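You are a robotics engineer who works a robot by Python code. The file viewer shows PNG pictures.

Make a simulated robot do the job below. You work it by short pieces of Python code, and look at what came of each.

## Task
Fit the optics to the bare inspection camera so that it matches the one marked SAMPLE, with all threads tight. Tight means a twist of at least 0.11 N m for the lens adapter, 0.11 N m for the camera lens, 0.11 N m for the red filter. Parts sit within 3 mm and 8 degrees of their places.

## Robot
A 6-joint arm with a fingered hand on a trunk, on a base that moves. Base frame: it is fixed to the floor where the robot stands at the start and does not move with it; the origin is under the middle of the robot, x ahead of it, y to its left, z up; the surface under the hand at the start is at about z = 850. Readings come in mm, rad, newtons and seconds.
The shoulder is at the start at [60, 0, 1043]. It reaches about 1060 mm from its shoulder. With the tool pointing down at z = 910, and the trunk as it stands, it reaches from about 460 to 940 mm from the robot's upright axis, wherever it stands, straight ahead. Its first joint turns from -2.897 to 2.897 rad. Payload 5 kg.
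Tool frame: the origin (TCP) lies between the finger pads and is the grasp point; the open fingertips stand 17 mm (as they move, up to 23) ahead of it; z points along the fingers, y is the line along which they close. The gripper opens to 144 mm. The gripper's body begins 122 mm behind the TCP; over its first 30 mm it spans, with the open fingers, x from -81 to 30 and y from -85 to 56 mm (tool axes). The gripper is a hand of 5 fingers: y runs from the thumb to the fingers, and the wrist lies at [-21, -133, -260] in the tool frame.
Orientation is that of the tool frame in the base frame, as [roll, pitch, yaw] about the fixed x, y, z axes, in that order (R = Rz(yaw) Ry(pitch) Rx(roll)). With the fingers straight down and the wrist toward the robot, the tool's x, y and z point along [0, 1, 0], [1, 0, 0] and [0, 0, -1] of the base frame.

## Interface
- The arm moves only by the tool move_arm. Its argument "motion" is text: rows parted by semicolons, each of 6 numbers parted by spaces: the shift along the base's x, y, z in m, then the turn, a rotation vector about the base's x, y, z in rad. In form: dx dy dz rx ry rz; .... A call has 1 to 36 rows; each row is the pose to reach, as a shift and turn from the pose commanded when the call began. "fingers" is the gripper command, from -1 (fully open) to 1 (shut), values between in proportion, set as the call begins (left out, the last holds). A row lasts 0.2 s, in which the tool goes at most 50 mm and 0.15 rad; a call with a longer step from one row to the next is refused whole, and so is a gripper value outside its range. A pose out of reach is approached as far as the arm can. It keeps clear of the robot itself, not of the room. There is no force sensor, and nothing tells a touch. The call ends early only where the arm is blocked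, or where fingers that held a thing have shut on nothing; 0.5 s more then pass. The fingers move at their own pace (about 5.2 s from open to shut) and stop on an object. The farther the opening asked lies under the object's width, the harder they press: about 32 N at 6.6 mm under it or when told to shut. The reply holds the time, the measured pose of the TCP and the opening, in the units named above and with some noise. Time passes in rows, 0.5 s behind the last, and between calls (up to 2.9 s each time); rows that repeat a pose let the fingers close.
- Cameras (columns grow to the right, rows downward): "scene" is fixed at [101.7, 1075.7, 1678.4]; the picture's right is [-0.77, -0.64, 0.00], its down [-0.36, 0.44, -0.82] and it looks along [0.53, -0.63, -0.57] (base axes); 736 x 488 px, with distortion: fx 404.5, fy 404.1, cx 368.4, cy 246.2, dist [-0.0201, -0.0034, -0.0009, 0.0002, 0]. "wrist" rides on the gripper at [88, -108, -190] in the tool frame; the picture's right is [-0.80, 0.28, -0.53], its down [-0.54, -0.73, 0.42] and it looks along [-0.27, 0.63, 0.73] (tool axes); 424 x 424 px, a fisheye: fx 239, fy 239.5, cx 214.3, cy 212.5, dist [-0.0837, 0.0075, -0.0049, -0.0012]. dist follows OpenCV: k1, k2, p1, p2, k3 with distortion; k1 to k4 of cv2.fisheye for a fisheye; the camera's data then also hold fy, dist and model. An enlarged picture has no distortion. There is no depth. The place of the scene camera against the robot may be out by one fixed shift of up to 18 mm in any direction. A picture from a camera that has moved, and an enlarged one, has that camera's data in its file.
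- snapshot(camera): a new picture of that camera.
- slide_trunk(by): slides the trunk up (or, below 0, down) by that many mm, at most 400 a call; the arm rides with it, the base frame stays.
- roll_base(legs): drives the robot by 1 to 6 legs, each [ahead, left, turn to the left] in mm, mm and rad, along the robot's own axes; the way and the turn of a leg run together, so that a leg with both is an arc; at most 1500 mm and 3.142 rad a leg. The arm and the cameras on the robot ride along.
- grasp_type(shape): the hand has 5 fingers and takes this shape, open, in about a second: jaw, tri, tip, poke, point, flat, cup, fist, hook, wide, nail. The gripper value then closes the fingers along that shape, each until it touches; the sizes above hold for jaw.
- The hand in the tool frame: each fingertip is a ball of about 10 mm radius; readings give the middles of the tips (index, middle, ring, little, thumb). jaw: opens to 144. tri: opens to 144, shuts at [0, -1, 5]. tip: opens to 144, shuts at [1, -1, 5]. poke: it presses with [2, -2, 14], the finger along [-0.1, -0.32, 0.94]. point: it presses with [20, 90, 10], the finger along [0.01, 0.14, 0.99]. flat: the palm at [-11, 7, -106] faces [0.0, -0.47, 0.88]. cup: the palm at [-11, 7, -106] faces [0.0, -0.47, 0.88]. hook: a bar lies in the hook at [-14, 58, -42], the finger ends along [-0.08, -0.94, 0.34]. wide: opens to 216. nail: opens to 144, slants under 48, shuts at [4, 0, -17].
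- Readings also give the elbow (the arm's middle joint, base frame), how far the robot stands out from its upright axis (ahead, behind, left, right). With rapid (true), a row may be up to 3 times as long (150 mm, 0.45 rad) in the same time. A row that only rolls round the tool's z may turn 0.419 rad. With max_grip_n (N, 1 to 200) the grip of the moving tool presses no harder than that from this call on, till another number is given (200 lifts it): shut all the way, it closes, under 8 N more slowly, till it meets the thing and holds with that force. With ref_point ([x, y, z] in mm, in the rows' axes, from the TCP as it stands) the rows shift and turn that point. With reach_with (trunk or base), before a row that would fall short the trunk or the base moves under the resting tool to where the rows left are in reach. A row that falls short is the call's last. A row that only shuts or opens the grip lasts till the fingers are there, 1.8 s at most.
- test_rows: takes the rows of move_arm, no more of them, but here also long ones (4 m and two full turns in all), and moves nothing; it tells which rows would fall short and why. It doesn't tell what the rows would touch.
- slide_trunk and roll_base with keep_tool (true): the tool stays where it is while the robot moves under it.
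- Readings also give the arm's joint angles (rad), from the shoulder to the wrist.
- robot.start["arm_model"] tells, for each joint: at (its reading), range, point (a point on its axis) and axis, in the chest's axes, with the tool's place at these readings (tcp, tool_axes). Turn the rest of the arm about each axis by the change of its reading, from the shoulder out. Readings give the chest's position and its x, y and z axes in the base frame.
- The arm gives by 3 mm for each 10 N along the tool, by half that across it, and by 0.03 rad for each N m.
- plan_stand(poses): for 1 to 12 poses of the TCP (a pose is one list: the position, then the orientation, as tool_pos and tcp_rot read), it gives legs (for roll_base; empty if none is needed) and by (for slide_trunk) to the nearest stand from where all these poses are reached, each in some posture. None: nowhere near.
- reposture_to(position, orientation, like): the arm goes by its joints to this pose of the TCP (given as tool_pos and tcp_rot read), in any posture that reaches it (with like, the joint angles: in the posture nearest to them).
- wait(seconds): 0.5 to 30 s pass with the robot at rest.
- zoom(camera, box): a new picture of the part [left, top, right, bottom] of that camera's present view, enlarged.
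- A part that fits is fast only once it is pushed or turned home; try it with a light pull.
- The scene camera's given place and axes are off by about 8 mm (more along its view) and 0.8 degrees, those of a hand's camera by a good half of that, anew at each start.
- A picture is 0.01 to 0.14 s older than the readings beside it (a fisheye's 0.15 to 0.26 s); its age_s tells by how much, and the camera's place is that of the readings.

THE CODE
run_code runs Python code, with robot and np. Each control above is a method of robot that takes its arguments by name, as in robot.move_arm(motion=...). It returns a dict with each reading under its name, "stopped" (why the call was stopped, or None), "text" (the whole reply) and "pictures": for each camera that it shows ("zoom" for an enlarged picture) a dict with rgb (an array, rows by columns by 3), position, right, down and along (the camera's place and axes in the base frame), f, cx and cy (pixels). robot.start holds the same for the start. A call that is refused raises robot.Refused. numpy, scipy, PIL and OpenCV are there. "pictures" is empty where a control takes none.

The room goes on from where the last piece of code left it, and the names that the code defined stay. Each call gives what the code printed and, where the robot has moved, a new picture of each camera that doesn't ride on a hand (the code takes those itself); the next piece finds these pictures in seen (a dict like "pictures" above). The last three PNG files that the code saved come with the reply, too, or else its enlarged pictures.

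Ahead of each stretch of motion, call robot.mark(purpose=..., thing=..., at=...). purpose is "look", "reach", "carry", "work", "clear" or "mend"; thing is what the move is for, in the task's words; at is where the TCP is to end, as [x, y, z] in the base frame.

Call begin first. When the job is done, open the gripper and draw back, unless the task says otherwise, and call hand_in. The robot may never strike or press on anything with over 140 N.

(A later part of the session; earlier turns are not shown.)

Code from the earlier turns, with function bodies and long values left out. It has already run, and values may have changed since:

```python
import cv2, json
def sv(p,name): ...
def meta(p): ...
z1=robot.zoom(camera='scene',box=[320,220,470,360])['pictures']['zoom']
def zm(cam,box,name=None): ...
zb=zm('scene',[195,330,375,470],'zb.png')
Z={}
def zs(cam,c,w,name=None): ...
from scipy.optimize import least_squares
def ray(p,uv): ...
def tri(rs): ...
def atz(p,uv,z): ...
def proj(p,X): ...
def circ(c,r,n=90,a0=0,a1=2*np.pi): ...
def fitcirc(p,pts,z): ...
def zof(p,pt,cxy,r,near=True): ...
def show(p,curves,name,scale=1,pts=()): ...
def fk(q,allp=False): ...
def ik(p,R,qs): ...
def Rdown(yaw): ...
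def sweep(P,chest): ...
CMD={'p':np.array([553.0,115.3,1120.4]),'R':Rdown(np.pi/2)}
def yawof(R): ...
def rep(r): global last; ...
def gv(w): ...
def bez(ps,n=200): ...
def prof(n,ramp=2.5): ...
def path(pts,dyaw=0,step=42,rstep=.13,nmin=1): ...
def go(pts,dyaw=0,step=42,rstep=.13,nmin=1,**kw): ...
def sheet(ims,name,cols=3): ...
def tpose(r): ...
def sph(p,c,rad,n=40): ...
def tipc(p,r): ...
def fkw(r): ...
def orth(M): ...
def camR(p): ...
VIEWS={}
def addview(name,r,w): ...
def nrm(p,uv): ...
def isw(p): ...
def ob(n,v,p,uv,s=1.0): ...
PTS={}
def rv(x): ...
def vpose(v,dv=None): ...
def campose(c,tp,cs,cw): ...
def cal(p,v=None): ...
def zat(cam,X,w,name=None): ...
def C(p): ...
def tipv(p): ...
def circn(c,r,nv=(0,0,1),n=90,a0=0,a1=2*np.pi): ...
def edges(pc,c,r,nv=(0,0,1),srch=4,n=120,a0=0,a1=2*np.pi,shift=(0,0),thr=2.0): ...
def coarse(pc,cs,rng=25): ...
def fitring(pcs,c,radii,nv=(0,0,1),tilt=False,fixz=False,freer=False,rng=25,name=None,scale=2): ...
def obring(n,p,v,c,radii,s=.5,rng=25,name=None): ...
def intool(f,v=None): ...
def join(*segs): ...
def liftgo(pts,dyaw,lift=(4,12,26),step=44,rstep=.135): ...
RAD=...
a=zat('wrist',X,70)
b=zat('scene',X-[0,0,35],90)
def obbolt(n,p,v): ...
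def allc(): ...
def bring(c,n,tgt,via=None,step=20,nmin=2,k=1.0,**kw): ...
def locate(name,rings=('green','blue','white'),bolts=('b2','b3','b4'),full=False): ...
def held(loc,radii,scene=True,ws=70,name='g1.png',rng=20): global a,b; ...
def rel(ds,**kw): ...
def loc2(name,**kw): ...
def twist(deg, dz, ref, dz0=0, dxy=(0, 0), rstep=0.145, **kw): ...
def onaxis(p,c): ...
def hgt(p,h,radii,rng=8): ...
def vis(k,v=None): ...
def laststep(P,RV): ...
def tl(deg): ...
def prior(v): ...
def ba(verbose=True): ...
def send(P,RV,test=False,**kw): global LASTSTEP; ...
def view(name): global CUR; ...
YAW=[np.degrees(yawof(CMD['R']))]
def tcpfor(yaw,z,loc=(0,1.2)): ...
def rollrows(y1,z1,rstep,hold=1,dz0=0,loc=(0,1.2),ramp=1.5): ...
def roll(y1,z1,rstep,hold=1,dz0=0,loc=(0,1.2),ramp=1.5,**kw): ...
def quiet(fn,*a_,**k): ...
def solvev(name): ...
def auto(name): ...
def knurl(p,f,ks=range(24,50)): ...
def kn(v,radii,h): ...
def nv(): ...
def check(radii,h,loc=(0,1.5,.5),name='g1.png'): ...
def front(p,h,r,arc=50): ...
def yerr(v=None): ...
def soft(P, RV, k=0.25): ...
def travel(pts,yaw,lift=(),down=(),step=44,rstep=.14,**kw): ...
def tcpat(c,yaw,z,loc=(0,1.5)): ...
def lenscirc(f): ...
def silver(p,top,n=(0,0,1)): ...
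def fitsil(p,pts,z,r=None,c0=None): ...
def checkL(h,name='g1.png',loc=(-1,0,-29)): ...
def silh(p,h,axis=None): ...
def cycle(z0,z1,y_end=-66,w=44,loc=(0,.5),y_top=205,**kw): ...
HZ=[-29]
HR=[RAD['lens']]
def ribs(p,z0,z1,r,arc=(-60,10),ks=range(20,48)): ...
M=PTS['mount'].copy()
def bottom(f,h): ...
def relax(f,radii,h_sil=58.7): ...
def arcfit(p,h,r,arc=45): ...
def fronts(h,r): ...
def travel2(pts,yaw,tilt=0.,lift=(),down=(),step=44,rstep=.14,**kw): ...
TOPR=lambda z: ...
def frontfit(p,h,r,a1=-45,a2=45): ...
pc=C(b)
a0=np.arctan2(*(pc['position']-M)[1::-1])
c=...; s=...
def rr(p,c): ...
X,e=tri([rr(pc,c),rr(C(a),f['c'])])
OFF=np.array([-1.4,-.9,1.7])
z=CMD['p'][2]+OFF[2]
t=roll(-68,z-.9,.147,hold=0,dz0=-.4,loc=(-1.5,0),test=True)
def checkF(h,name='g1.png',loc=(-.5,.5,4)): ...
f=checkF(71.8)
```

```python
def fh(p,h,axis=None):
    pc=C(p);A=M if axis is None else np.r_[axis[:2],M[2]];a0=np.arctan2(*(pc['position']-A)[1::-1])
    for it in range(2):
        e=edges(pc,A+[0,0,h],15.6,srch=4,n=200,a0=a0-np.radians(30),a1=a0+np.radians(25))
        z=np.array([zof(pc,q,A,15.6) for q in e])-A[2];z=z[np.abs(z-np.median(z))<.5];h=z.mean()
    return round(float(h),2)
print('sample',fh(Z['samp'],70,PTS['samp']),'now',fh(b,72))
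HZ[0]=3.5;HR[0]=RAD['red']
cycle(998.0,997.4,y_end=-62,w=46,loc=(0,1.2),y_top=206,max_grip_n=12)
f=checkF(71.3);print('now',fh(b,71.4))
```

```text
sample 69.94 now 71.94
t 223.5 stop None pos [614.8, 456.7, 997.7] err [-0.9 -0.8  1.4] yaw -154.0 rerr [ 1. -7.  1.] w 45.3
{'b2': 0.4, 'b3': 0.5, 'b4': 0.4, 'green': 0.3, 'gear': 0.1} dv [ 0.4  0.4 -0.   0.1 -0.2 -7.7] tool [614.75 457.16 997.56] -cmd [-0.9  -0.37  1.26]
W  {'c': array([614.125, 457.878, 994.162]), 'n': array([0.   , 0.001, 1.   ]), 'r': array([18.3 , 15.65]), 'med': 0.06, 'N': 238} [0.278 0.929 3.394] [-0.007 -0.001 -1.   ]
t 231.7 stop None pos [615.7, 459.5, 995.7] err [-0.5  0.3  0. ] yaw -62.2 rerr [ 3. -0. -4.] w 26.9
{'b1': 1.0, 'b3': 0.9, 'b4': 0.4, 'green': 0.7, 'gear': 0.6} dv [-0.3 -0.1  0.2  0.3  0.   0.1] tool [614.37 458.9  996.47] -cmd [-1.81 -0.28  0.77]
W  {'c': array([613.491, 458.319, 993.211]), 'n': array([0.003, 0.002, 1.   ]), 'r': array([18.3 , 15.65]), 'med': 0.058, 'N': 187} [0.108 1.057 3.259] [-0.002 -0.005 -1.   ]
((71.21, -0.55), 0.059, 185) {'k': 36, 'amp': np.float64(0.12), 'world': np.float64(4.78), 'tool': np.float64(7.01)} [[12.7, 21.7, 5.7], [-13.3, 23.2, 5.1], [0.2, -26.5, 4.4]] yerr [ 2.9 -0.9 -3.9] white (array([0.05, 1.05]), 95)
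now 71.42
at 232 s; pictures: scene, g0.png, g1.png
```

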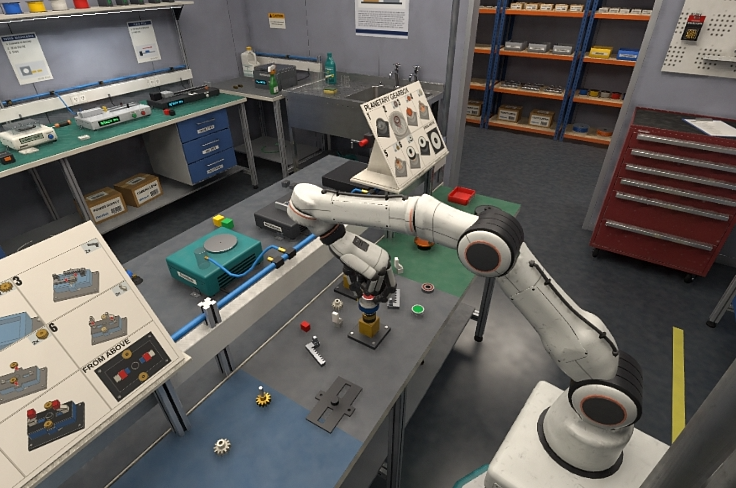

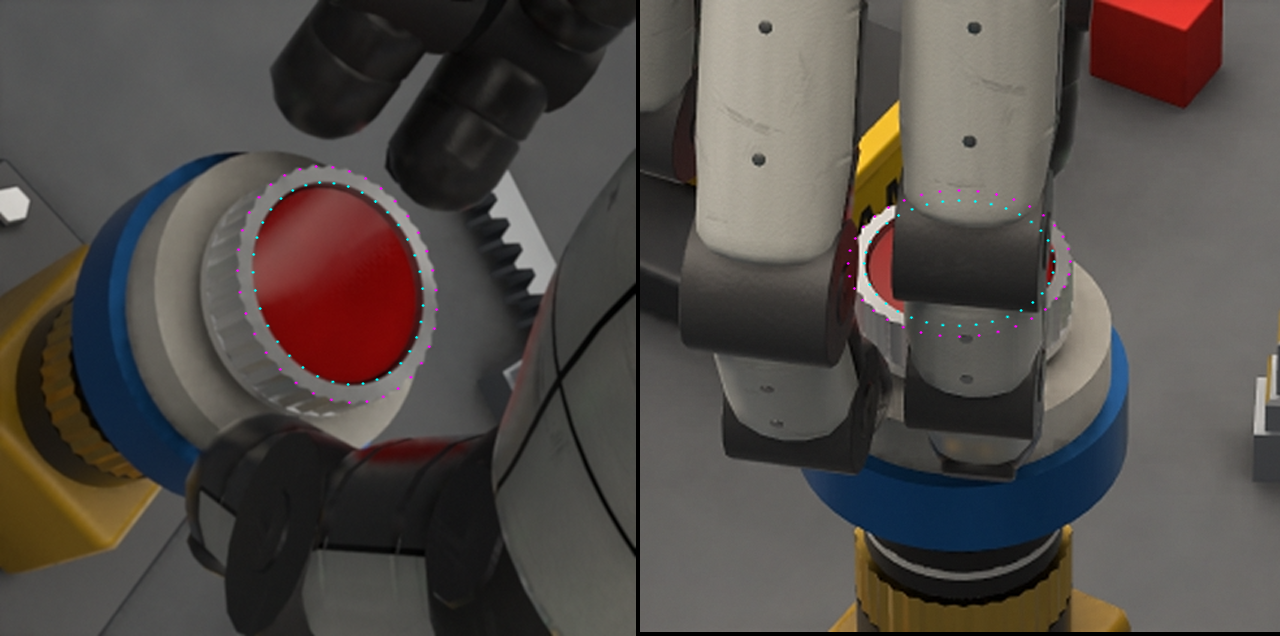

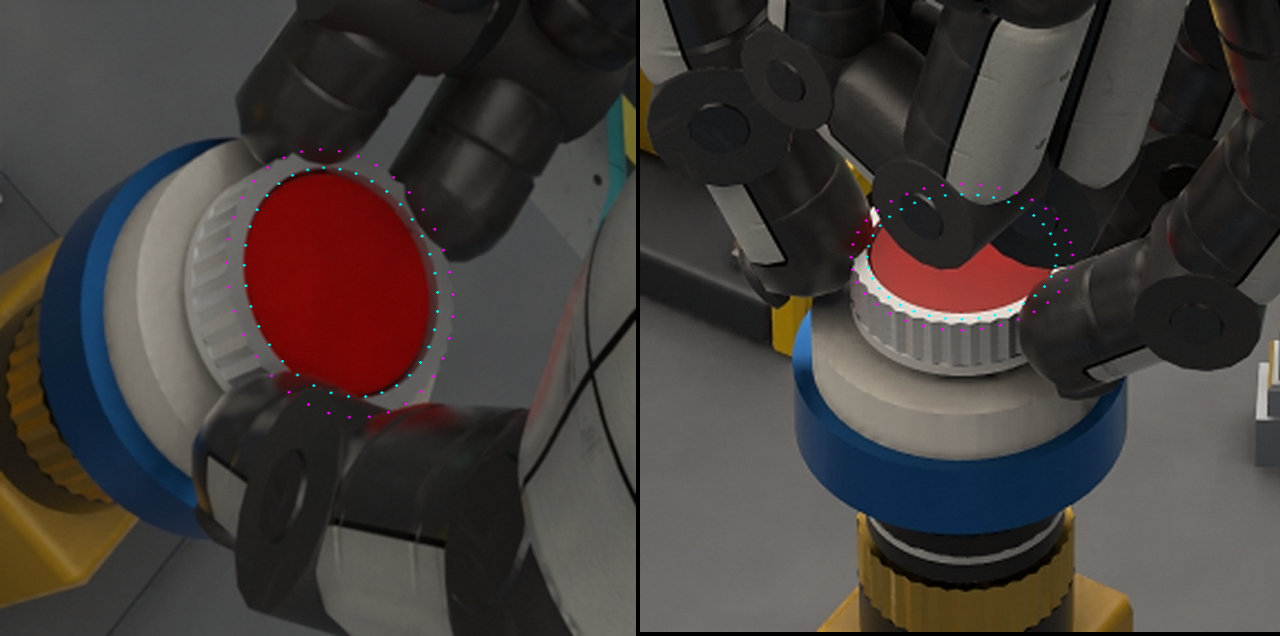

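```python
cycle(997.5,996.9,y_end=-62,w=46,loc=(0,1.1),y_top=206)
f=checkF(70.9);h=fh(b,70.9);print('now',h)
if 70.65<h<71.1:
    cycle(997.1,996.6,y_end=-60,w=46,loc=(0,1.1),y_top=207)
    print('phase before',kn(CUR,RAD['red'],70.9))
    f=checkF(70.3);print('now',fh(b,70.3))
```

```text
t 239.8 stop None pos [613.5, 457.2, 997.0] err [-2.1 -0.4  1.2] yaw -154.3 rerr [ 1. -2. -5.] w 46.6
{'b2': 1.1, 'b3': 0.7, 'b4': 0.3, 'green': 0.6, 'gear': 0.9} dv [ 1.6 -0.6 -0.  -0.4 -1.  -0.1] tool [615.13 456.87 997.13] -cmd [-0.48 -0.75  1.33]
W  {'c': array([614.576, 457.983, 993.803]), 'n': array([0.005, 0.003, 1.   ]), 'r': array([18.3 , 15.65]), 'med': 0.061, 'N': 238} [0.021 1.242 3.323] [-0.008 -0.    -1.   ]
t 247.9 stop None pos [616.3, 458.3, 996.2] err [ 0.2 -0.8  1. ] yaw -61.9 rerr [ 3. -1.  1.] w 29.0
{'b1': 0.6, 'b3': 0.8, 'b4': 0.2, 'green': 0.7, 'gear': 0.8} dv [ 0.1  0.6  0.   0.7 -0.1 -0.3] tool [614.6  459.23 996.44] -cmd [-1.5   0.1   1.24]
W  {'c': array([613.865, 458.191, 992.735]), 'n': array([0.005, 0.004, 1.   ]), 'r': array([18.3 , 15.65]), 'med': 0.058, 'N': 185} [0.577 1.145 3.704] [-0.003 -0.009 -1.   ]
((70.22, -0.48), 0.094, 187) {'k': 36, 'amp': np.float64(0.14), 'world': np.float64(6.47), 'tool': np.float64(8.47)} [[11.5, 24.2, 5.1], [-12.7, 23.4, 4.8], [1.1, -25.2, 3.5]] yerr [ 2.9 -0.8  0. ] white (array([0.49, 0.81]), 96)
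now 70.65
at 248 s; pictures: scene, g0.png, g1.png
```

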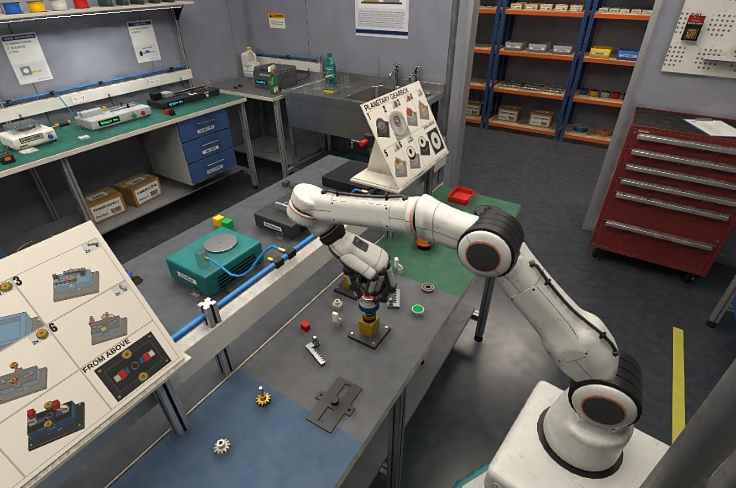

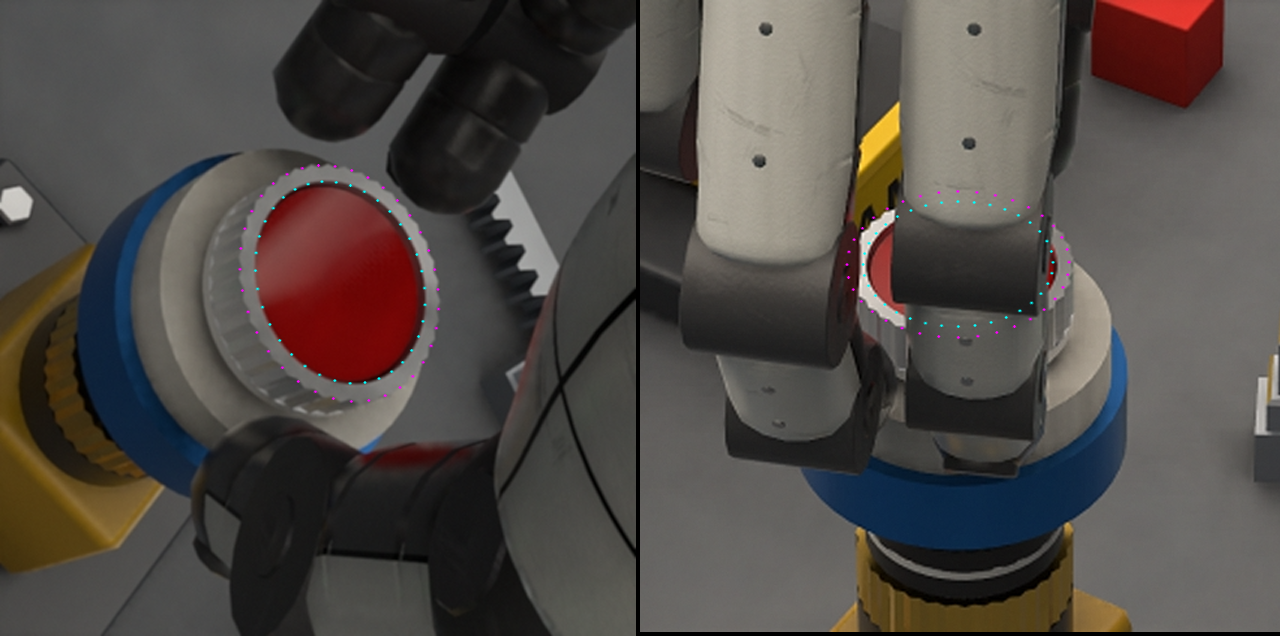

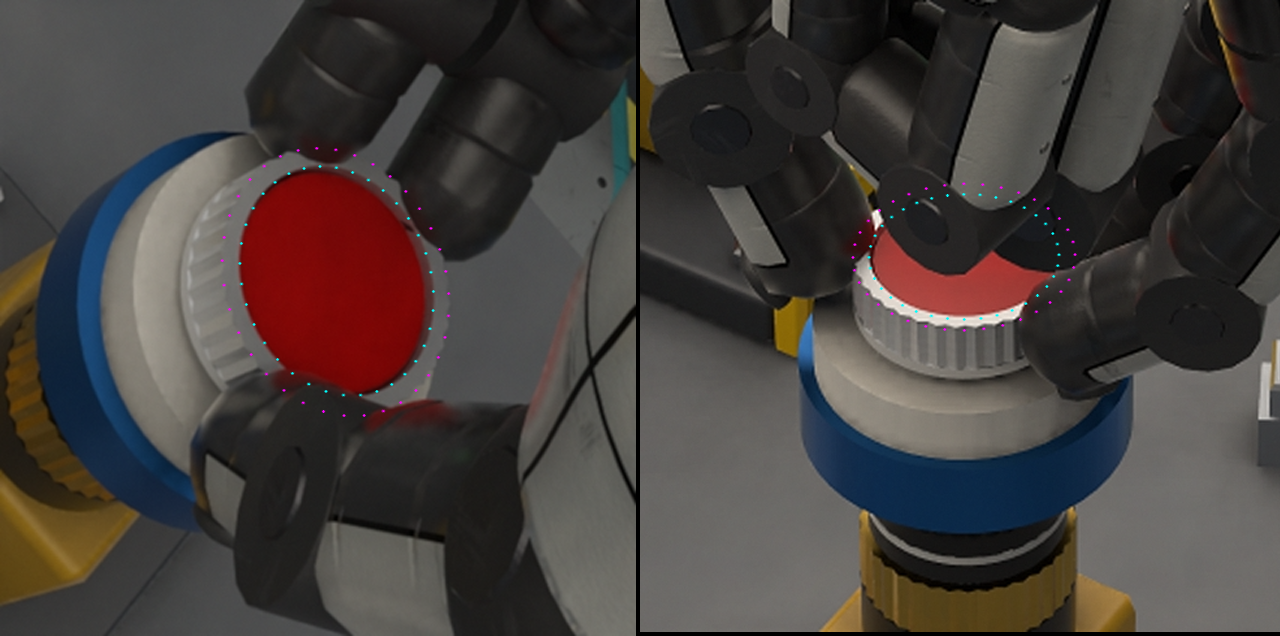

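```python
cycle(997.0,996.6,y_end=-45,w=46,loc=(0,1.1),y_top=208)
print('phase before',kn(CUR,RAD['red'],70.7))
f=checkF(70.2);print('now',fh(b,70.2))
```

```text
t 256.1 stop None pos [614.7, 457.6, 998.3] err [-0.9 -0.   3. ] yaw -152.0 rerr [ 0. -8. -0.] w 47.5
{'b2': 0.6, 'b3': 0.4, 'b4': 0.3, 'green': 0.1, 'gear': 0.4} dv [ 1.  -0.3  0.1 -0.1 -0.5 -8.2] tool [614.93 456.78 997.98] -cmd [-0.71 -0.86  2.68]
W  {'c': array([614.271, 458.327, 992.771]), 'n': array([-0.   ,  0.004,  1.   ]), 'r': array([18.3 , 15.65]), 'med': 0.061, 'N': 237} [-0.087  1.698  5.202] [-0.009 -0.001 -1.   ]
t 264.1 stop None pos [614.9, 458.2, 995.9] err [-1.  -1.2  1. ] yaw -45.4 rerr [ 4. -3. -7.] w 28.3
phase before {'k': 36, 'amp': np.float64(0.2), 'world': np.float64(5.49), 'tool': np.float64(8.07)}
{'b1': 1.3, 'b4': 0.5, 'green': 3.0, 'samp': 1.8, 'gear': 0.5} dv [ 0.7 -0.7  0.5 -3.8  2.1 15.6] tool [614.48 457.9  997.11] -cmd [-1.43 -1.49  2.21]
W  {'c': array([613.551, 457.267, 992.977]), 'n': array([-0.001, -0.003,  1.   ]), 'r': array([18.3 , 15.65]), 'med': 0.06, 'N': 193} [-0.218  1.096  4.13 ] [ 0.     0.003 -1.   ]
((70.78, 0.43), 0.06, 192) {'k': 36, 'amp': np.float64(0.13), 'world': np.float64(5.41), 'tool': np.float64(9.88)} [[13.3, 22.8, 4.8], [-11.8, 23.1, 5.7], [-0.8, -25.6, 4.1]] yerr [0.3 0.7 9.2] white (array([-1.12, -0.23]), 48)
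now 69.91
at 264 s; pictures: scene, g0.png, g1.png
```

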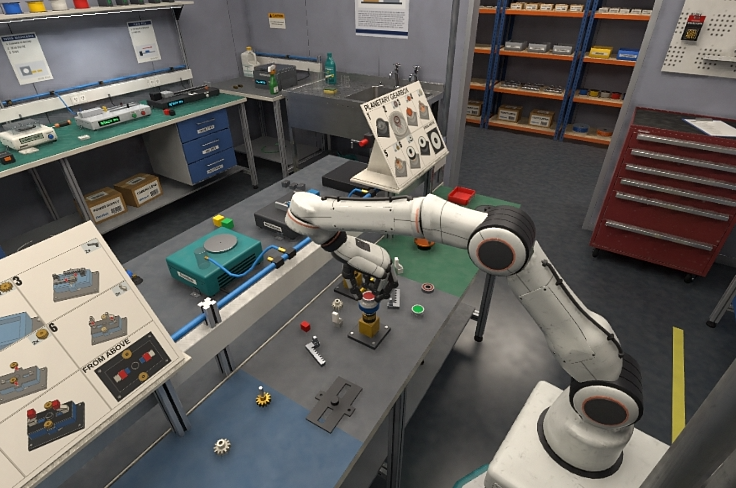

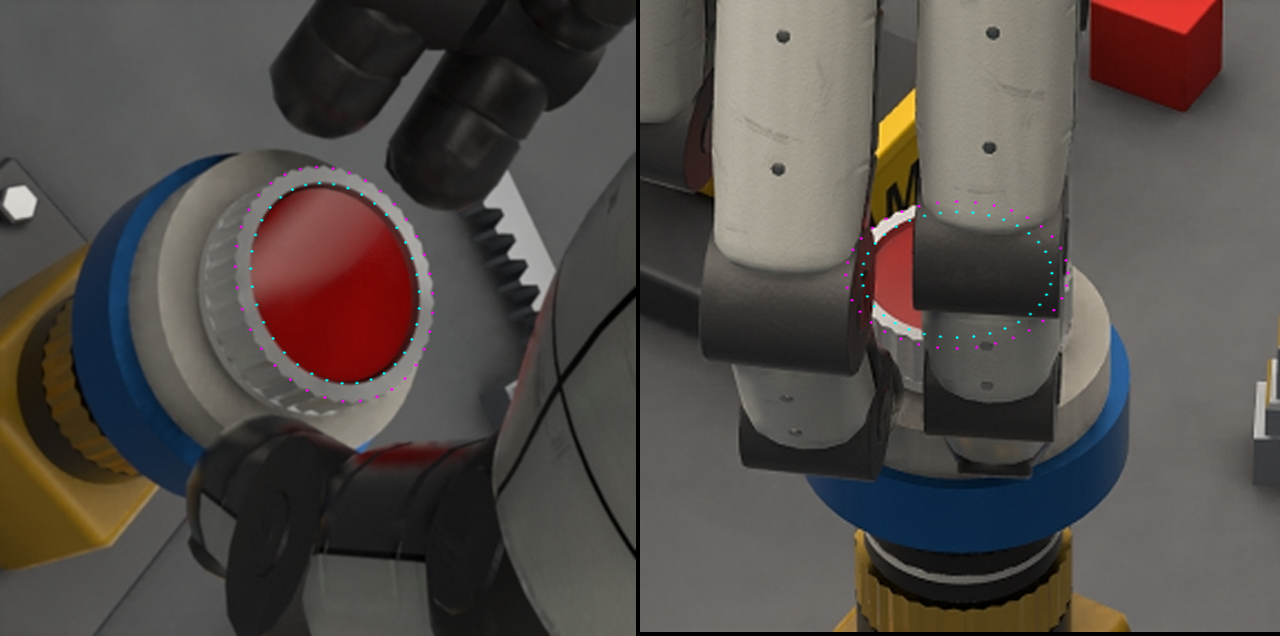

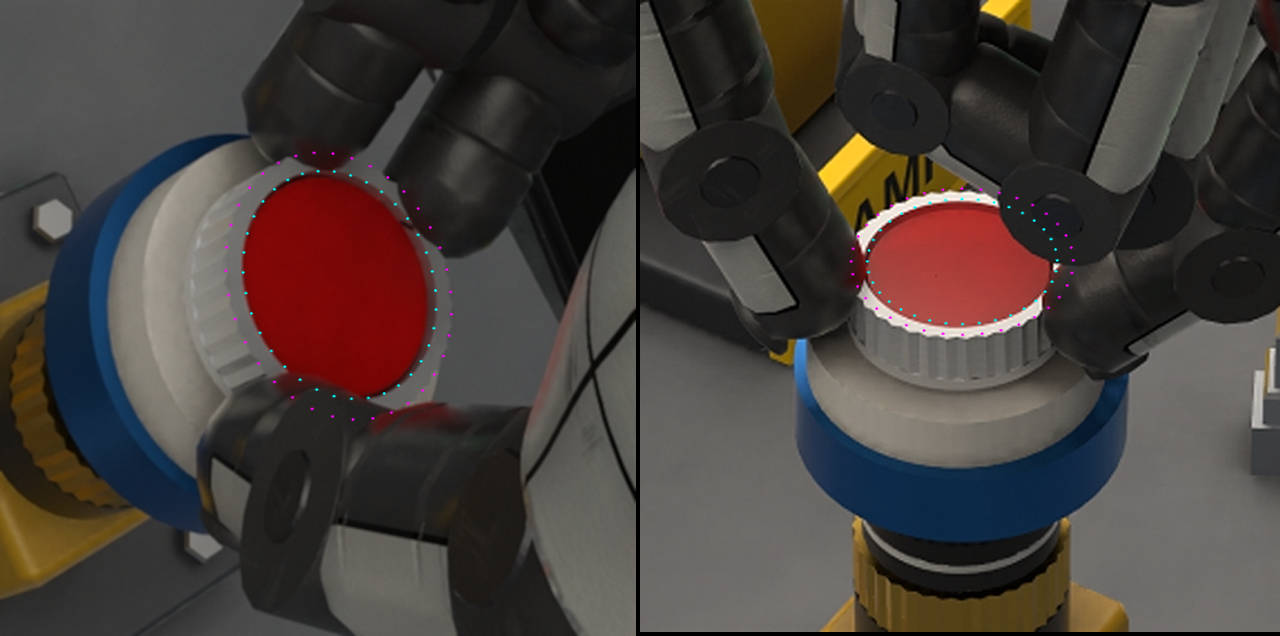

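```python
pb=zat('scene',M+[0,0,55],40);print(ribs(pb,63,68,18.3,(-45,20),[36]),fh(pb,70))
P,RV=rollrows(-68,996.6,.09,hold=0,loc=(0,1.1),ramp=2.5);P,RV=soft(P,RV,.1)
t=send(P,RV,test=True);print(t[:40]);assert t.startswith('every')
send(P,RV,max_grip_n=15,fingers=1);YAW[0]=-68
f=checkF(70,name='g0.png')
pa=zat('scene',M+[0,0,55],40);print(ribs(pa,63,68,18.3,(-45,20),[36]),fh(pa,70))
sheet([pb['rgb'][:,130:600],pa['rgb'][:,130:600]],'g1.png')
```

```text
(36, np.float64(6.2), np.float64(3.47)) 69.96
every row is in reach
fingertips at the 
t 265.8 stop None pos [614.9, 457.8, 995.9] err [-1.2 -1.2  1. ] yaw -67.7 rerr [ 3. -2.  5.] w 27.3
{'b1': 0.4, 'b3': 0.9, 'b4': 0.8, 'green': 1.6, 'gear': 1.1} dv [ 0.8 -0.9  0.7 -0.7 -0.3  6.4] tool [615.01 457.08 997.26] -cmd [-1.14 -1.95  2.36]
W  {'c': array([613.846, 457.364, 992.711]), 'n': array([ 0.002, -0.001,  1.   ]), 'r': array([18.3 , 15.65]), 'med': 0.058, 'N': 188} [-0.701  0.966  4.545] [-0.001 -0.003 -1.   ]
((69.9, 0.28), 0.061, 188) {'k': 36, 'amp': np.float64(0.15), 'world': np.float64(7.37), 'tool': np.float64(4.71)} [[13.3, 21.7, 4.9], [-11.8, 23.1, 5.7], [-0.8, -25.6, 4.1]] yerr [ 3.  -0.5 11.4] white (array([-0.74,  0.2 ]), 93)
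(36, np.float64(8.3), np.float64(-4.82)) 69.93
at 266 s; pictures: scene, g0.png, g1.png
```

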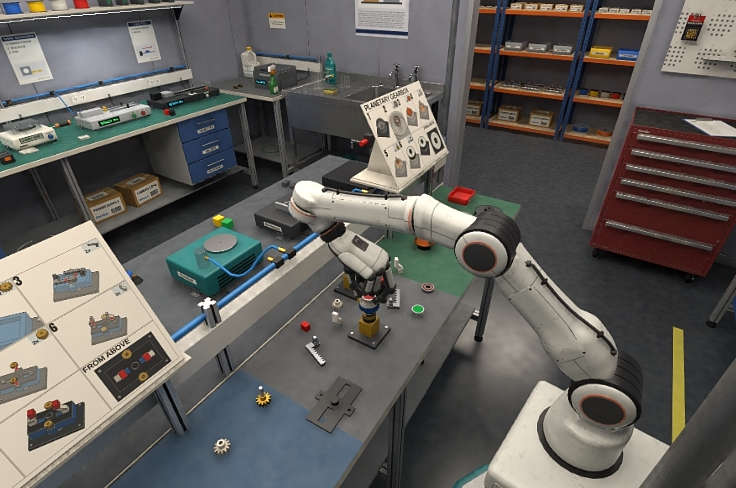

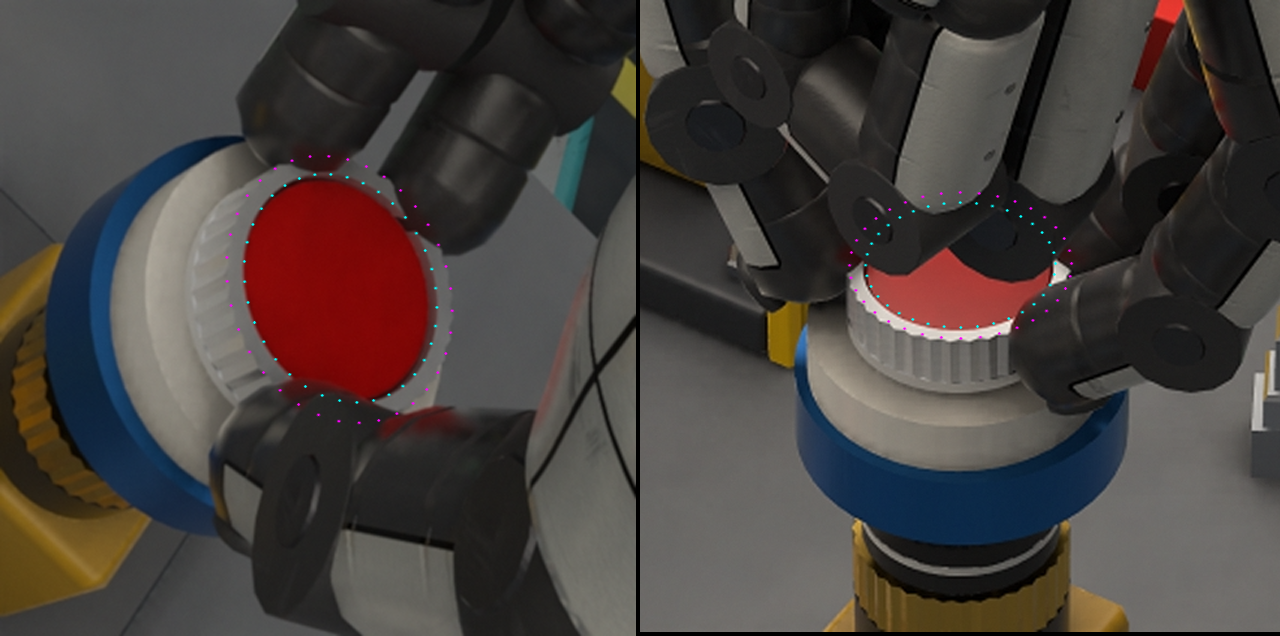

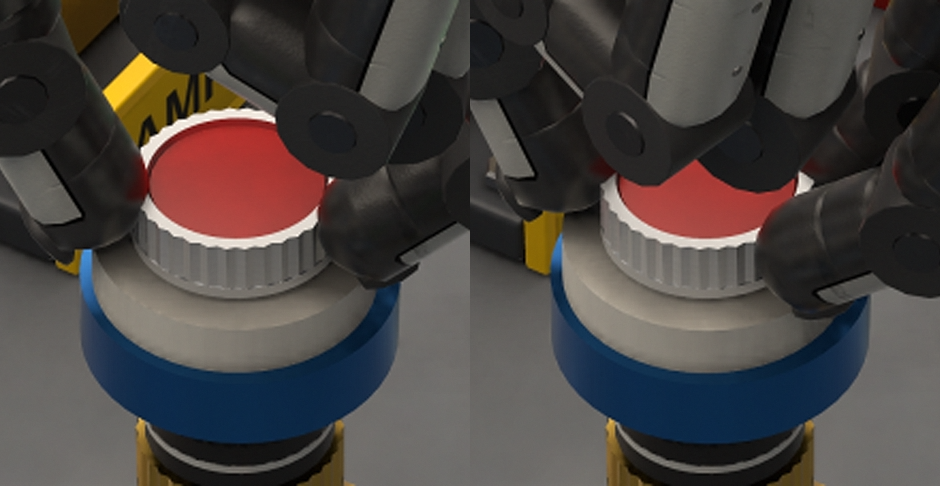

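```python
P,RV=rollrows(-76,996.6,.07,hold=0,loc=(0,1.1),ramp=2.5);P,RV=soft(P,RV,.1)
t=send(P,RV,test=True);print(t[:500]);print(last['text'])
if t.startswith('every'):
    pb=pa
    send(P,RV,max_grip_n=16,fingers=1);YAW[0]=-76
    f=checkF(70,name='g0.png');print(last['joint angles'])
    pa=zat('scene',M+[0,0,55],40);print(ribs(pb,63,68,18.3,(-45,10),[36]),ribs(pa,63,68,18.3,(-45,10),[36]),fh(pa,70))
    sheet([pb['rgb'][:,130:600],pa['rgb'][:,130:600]],'g1.png')
```

```text
every row is in reach
fingertips at the last pose, as now bent (base frame): [[597.0, 441.0, 991.0], [590.0, 465.0, 990.0], [612.0, 494.0, 1089.0], [610.0, 511.0, 1096.0], [640.0, 466.0, 992.0]]
time: 265.8
tool_pos: [614.9, 457.8, 995.9]
tcp_rot: [-3.139, 0.002, -1.182]
width: 27.3
shape: tri
fingertips: [[13.3, 21.7, 4.9], [-11.8, 23.1, 5.7], [-35.3, -6.2, -93.0], [-52.0, -8.0, -100.4], [-0.8, -25.6, 4.1]]
joint angles: [-0.159, 0.733, 0.0, 0.983, -1.415, 2.827, 1.621]
elbow: [323.3, 460.8, 1278.9]
joints allow a turn about the tool's z of: [0.0, -2.618]
trunk travel left (down, up): [-452.0, 138.0]
robot x, y, heading: [-2.7, 416.6, 0.003]
stands out: [797.0, 319.0, 319.0, 319.0]
chest position: [1.1, 419.6, 1041.8]
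chest axes: [[1.0, 0.0014, -0.0015], [-0.0014, 1.0, -0.0004], [0.0015, 0.0004, 1.0]]
t 266.6 stop None pos [614.4, 457.6, 996.0] err [-1.8 -1.3  1.1] yaw -75.3 rerr [  3. -12.  11.] w 28.8
{'b1': 0.1, 'b3': 0.4, 'b4': 0.5, 'green': 0.6, 'gear': 0.3} dv [-0.  -0.3  0.1 -0.2  0.1  7.3] tool [613.54 457.22 996.52] -cmd [-2.65 -1.66  1.62]
W  {'c': array([613.036, 457.911, 992.779]), 'n': array([-0.004,  0.001,  1.   ]), 'r': array([18.3 , 15.65]), 'med': 0.054, 'N': 191} [-0.801  0.356  3.735] [-0.002 -0.009 -1.   ]
((71.27, 0.13), 0.06, 192) {'k': 36, 'amp': np.float64(0.13), 'world': np.float64(2.45), 'tool': np.float64(7.37)} [[13.3, 21.7, 4.9], [-12.5, 22.9, 4.1], [-3.8, -26.4, 3.9]] yerr [  2.7 -12.2  18.7] white (array([ 4.98, -1.23]), 12)
[-0.134, 0.74, 0.0, 0.97, -1.368, 2.852, 1.719]
(36, np.float64(8.6), np.float64(0.15)) (36, np.float64(10.6), np.float64(-2.96)) 69.9
at 267 s; pictures: scene, g0.png, g1.png
```

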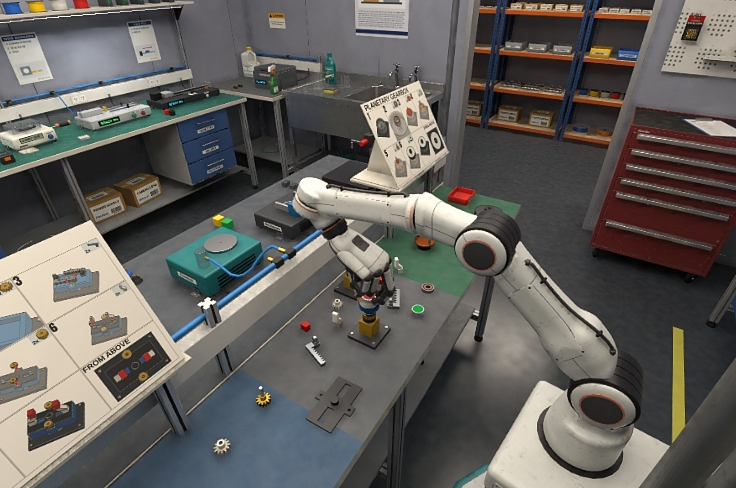

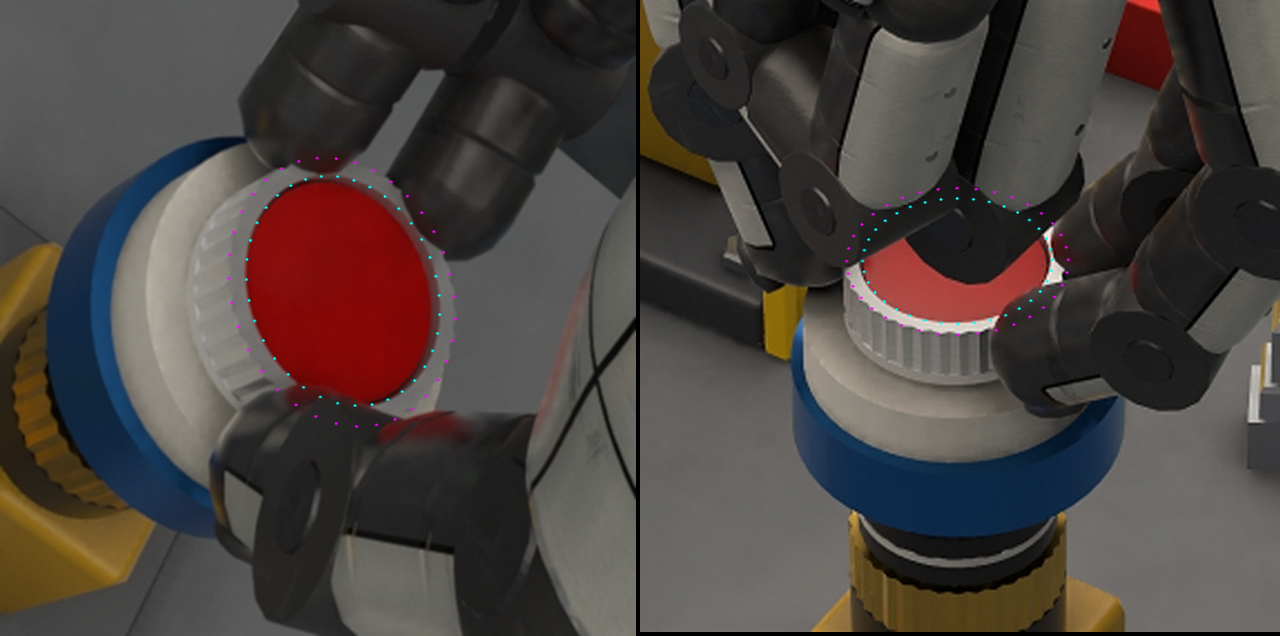

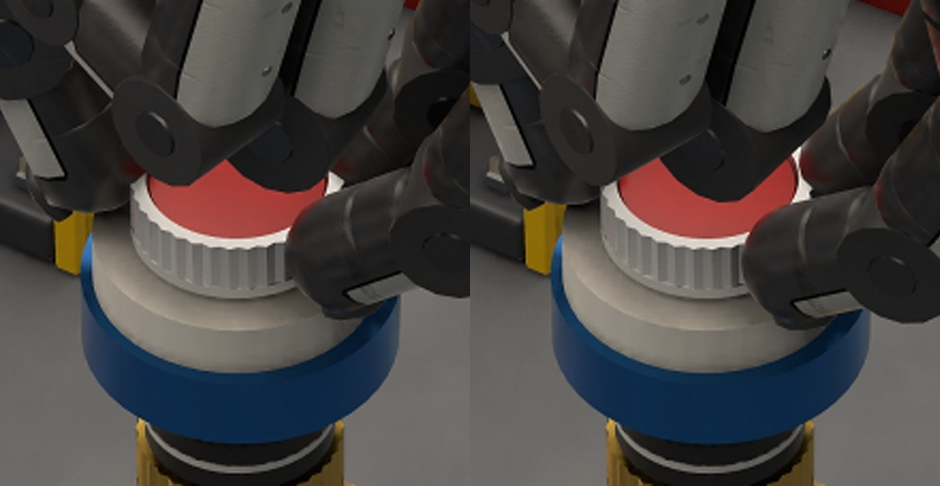

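```python
P,RV=rollrows(-82,996.6,.07,hold=0,loc=(0,1.1),ramp=2.5);P,RV=soft(P,RV,.1)
t=send(P,RV,test=True);print(t[:700]);print(last['text'])
ch=np.array(last['chest position'])
for y in(-76,-79,-82,-85): print(y,ik(tcpfor(y,996.6,(0,1.1))-ch,Rdown(np.radians(y)),last['joint angles']))
```

```text
would fall short: row 1, 2 (row 1: joint 5 at its end (1 is at the shoulder); short by 2.0 mm and 0.052 rad; the last pose is in reach with the trunk moved by 50.0 mm; with reach_with the robot looks for a place from which the rows are in reach)
fingertips at the last pose, as now bent (base frame): [[595.0, 442.0, 991.0], [591.0, 468.0, 991.0], [616.0, 494.0, 1089.0], [616.0, 511.0, 1096.0], [641.0, 465.0, 992.0]]
time: 266.6
tool_pos: [614.4, 457.6, 996.0]
tcp_rot: [-3.129, 0.0, -1.315]
width: 28.8
shape: tri
fingertips: [[13.3, 21.7, 4.9], [-12.5, 22.9, 4.1], [-35.3, -6.2, -93.0], [-52.0, -8.0, -100.4], [-3.8, -26.4, 3.9]]
joint angles: [-0.134, 0.74, 0.0, 0.97, -1.368, 2.852, 1.719]
elbow: [327.2, 457.4, 1278.1]
joints allow a turn about the tool's z of: [0.0, -2.793]
trunk travel left (down, up): [-452.0, 138.0]
robot x, y, heading: [-2.6, 416.6, 0.003]
stands out: [800.0, 319.0, 319.0, 319.0]
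chest position: [1.1, 419.6, 1041.9]
chest axes: [[1.0, 0.0015, -0.0014], [-0.0015, 1.0, -0.0003], [0.0014, 0.0003, 1.0]]
-76 (array([-0.136,  0.752,  0.   ,  0.961, -1.372,  2.862,  1.722]), np.float64(3.9544502038499165))
-79 (array([-0.126,  0.753,  0.   ,  0.959, -1.343,  2.862,  1.77 ]), np.float64(5.175611633494843))
-82 (array([-0.116,  0.755,  0.   ,  0.956, -1.315,  2.862,  1.817]), np.float64(6.059549329930708))
-85 (array([-0.106,  0.757,  0.   ,  0.953, -1.286,  2.862,  1.865]), np.float64(6.603780687064064))
at 267 s; pictures: scene
```

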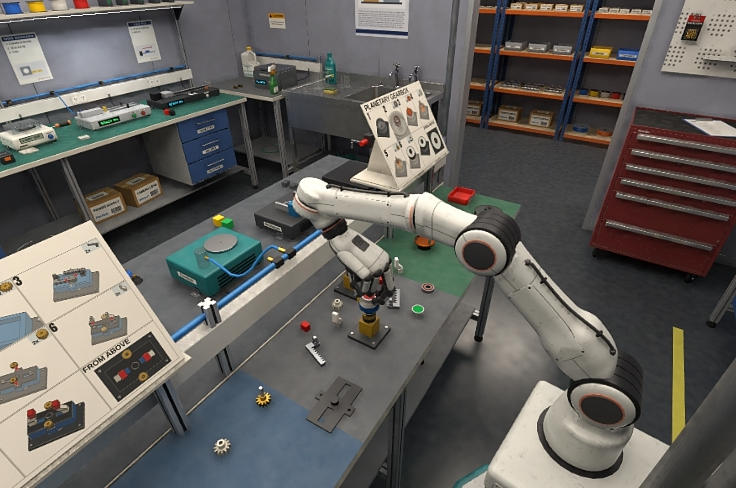

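```python
roll(-28,996.9,.147,loc=(0,1.1),fingers=gv(44))
pb=zat('scene',M+[0,0,55],40);print(ribs(pb,63,68,18.3,(-45,10),[36]),ribs(pb,63,68,18.3,(-30,30),[36]),fh(pb,70))
f=checkF(70,name='/tmp/x.jpg')
P,RV=rollrows(-45,996.7,.08,hold=2,loc=(0,1.1),ramp=2.5);P,RV=soft(P,RV,.1)
send(P,RV,max_grip_n=16,fingers=1);YAW[0]=-45
f=checkF(70,name='g0.png')
pa=zat('scene',M+[0,0,55],40);print(ribs(pa,63,68,18.3,(-45,10),[36]),ribs(pa,63,68,18.3,(-30,30),[36]),fh(pa,70))
sheet([pb['rgb'][:,130:600],pa['rgb'][:,130:600]],'g1.png')
```

```text
t 269.6 stop None pos [613.6, 459.7, 995.9] err [-2.   0.1  0.7] yaw -28.0 rerr [3. 7. 1.] w 43.8
(36, np.float64(7.5), np.float64(-2.86)) (36, np.float64(7.1), np.float64(-0.23)) 70.06
{'b1': 0.4, 'b4': 0.1, 'green': 0.3, 'samp': 0.2, 'gear': 0.6} dv [  0.6  -0.8  -0.2  -0.3  -0.2 -12.9] tool [613.73 459.38 996.06] -cmd [-1.92 -0.2   0.86]
W  {'c': array([613.542, 457.672, 992.755]), 'n': array([-0.001, -0.002,  1.   ]), 'r': array([18.3 , 15.65]), 'med': 0.054, 'N': 223} [0.685 1.587 3.303] [-0.008  0.001 -1.   ]
((70.52, -0.03), 0.059, 222) {'k': 36, 'amp': np.float64(0.18), 'world': np.float64(2.9), 'tool': np.float64(1.63)} [[11.6, 32.2, 6.2], [-13.5, 32.1, 5.9], [-0.1, -33.1, 4.1]] yerr [  4.5   7.2 -12.9] white (array([-0.17,  0.19]), 95)
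t 272.8 stop None pos [615.8, 460.4, 997.0] err [-0.1  1.   2. ] yaw -44.4 rerr [ 4.  5. 10.] w 27.9
{'b1': 0.6, 'b4': 0.9, 'green': 1.8, 'samp': 0.9, 'gear': 0.9} dv [ 0.4 -0.1 -0.3 -0.2  0.5 -1.3] tool [615.02 459.22 996.52] -cmd [-0.89 -0.17  1.52]
W  {'c': array([613.342, 457.904, 992.783]), 'n': array([-0.004,  0.001,  1.   ]), 'r': array([18.3 , 15.65]), 'med': 0.062, 'N': 186} [-0.254  2.117  3.735] [-0.009  0.001 -1.   ]
((70.78, -0.22), 0.058, 186) {'k': 36, 'amp': np.float64(0.15), 'world': np.float64(2.33), 'tool': np.float64(6.84)} [[13.8, 21.6, 5.9], [-12.7, 24.5, 5.4], [-3.0, -23.9, 2.8]] yerr [4.4 3.2 8.5] white (array([-0.32,  0.55]), 94)
(36, np.float64(3.4), np.float64(-3.01)) (36, np.float64(4.2), np.float64(-0.3)) 69.95
at 273 s; pictures: scene, g0.png, g1.png
```

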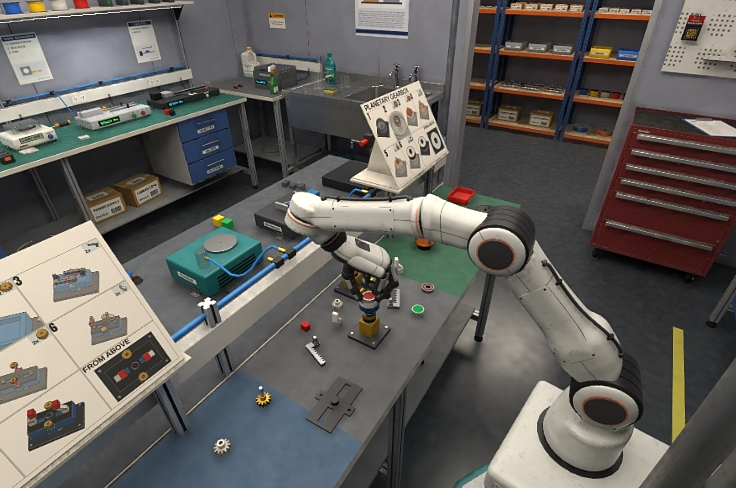

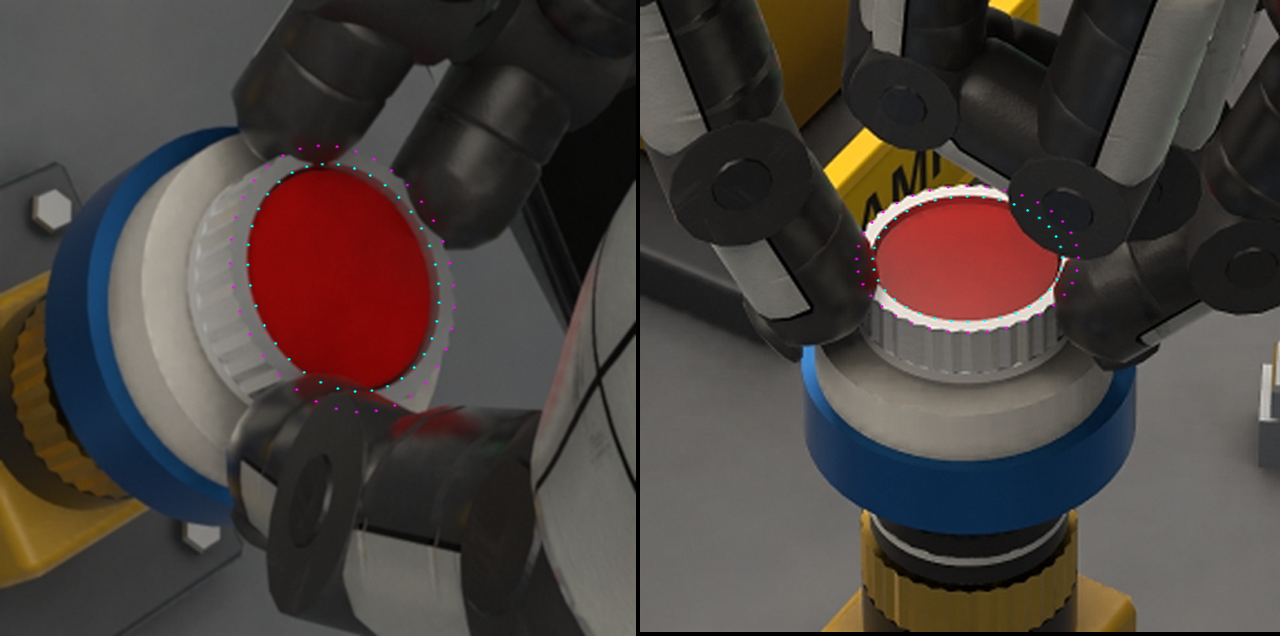

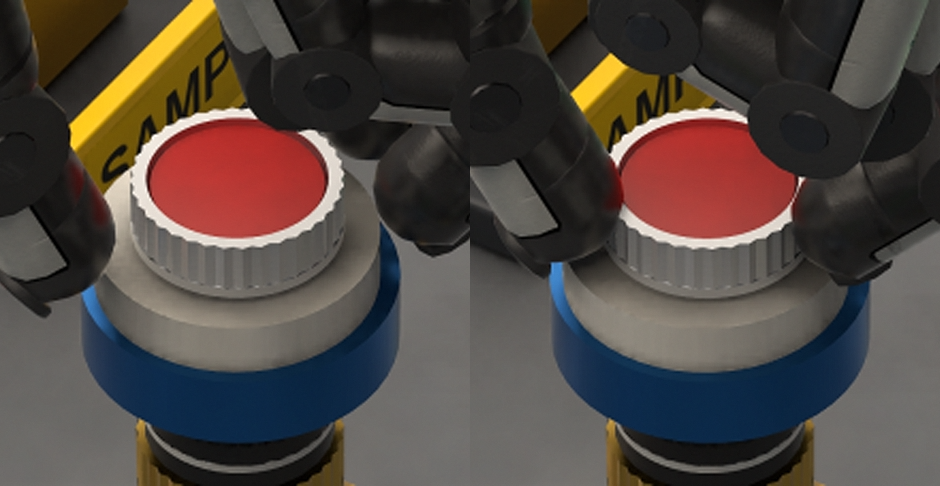

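```python
end=np.array([540,380,1130.])
robot.mark(purpose='clear',thing='red filter',at=end.tolist())
travel([CMD['p']+[0,0,85],end],70,lift=(.2,.5,1.5,8,20),fingers=-1,rstep=.146)
view(nv())
pf=zat('scene',M+[0,0,15],66);ps=zat('scene',np.r_[PTS['samp'][:2],M[2]+15],66)
print('filter',fh(pf,70),'white',front(pf,58,25.),'blue',front(pf,48,28.),'lens',silh(pf,58.7),'adapter',front(pf,12,18.4))
print('sample',fh(Z['samp'],70,PTS['samp']),fronts(58,25.),fronts(48,28.),silh(Z['samp'],58.7,PTS['samp']),fronts(12,18.4))
print('filter fit',fitring([C(pf)],M+[0,0,70],RAD['red'],tilt=True,fixz=True,rng=3))
pz=zat('scene',M+[0,0,55],40);print('filter knurl',ribs(pz,63,68,18.3,(-30,30),[36]))
pz=zat('scene',M+[0,0,20],40);print('adapter knurl',ribs(pz,2,10,18.4,(-50,40),[36]))
sheet([pf['rgb'][:,130:600],Z['samp']['rgb'][:,130:600]],'g1.png')
zb2=zm('scene',[195,330,375,470]);z12=zm('scene',[320,220,470,360])
sheet([cv2.resize(np.asarray(p['rgb']).astype(np.uint8),None,fx=.8,fy=.8,interpolation=cv2.INTER_AREA) for p in(zb,zb2,z1,z12)],'g2.png',2)
show(VIEWS[CUR]['w'],[],'g3.png',1.5);
```

```text
t 280.1 stop None pos [538.7, 380.7, 1130.5] err [-1.3  0.7  0.5] yaw 69.8 rerr [ 3.  4. -3.] w 139.9
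filter 70.06 white 57.89 blue 48.41 lens (58.56, 0.02, 71, 0.046) adapter 12.27
sample 69.94 58.14 47.83 (58.39, -0.06, 71, 0.026) 12.05
filter fit {'c': array([613.897, 457.655, 992.489]), 'n': array([-0.001,  0.002,  1.   ]), 'r': array([18.3 , 15.65]), 'med': 0.074, 'N': 239}
filter knurl (36, np.float64(8.4), np.float64(-0.13))
adapter knurl (36, np.float64(0.4), np.float64(-3.77))
at 280 s; pictures: scene, g1.png, g2.png, g3.png
```

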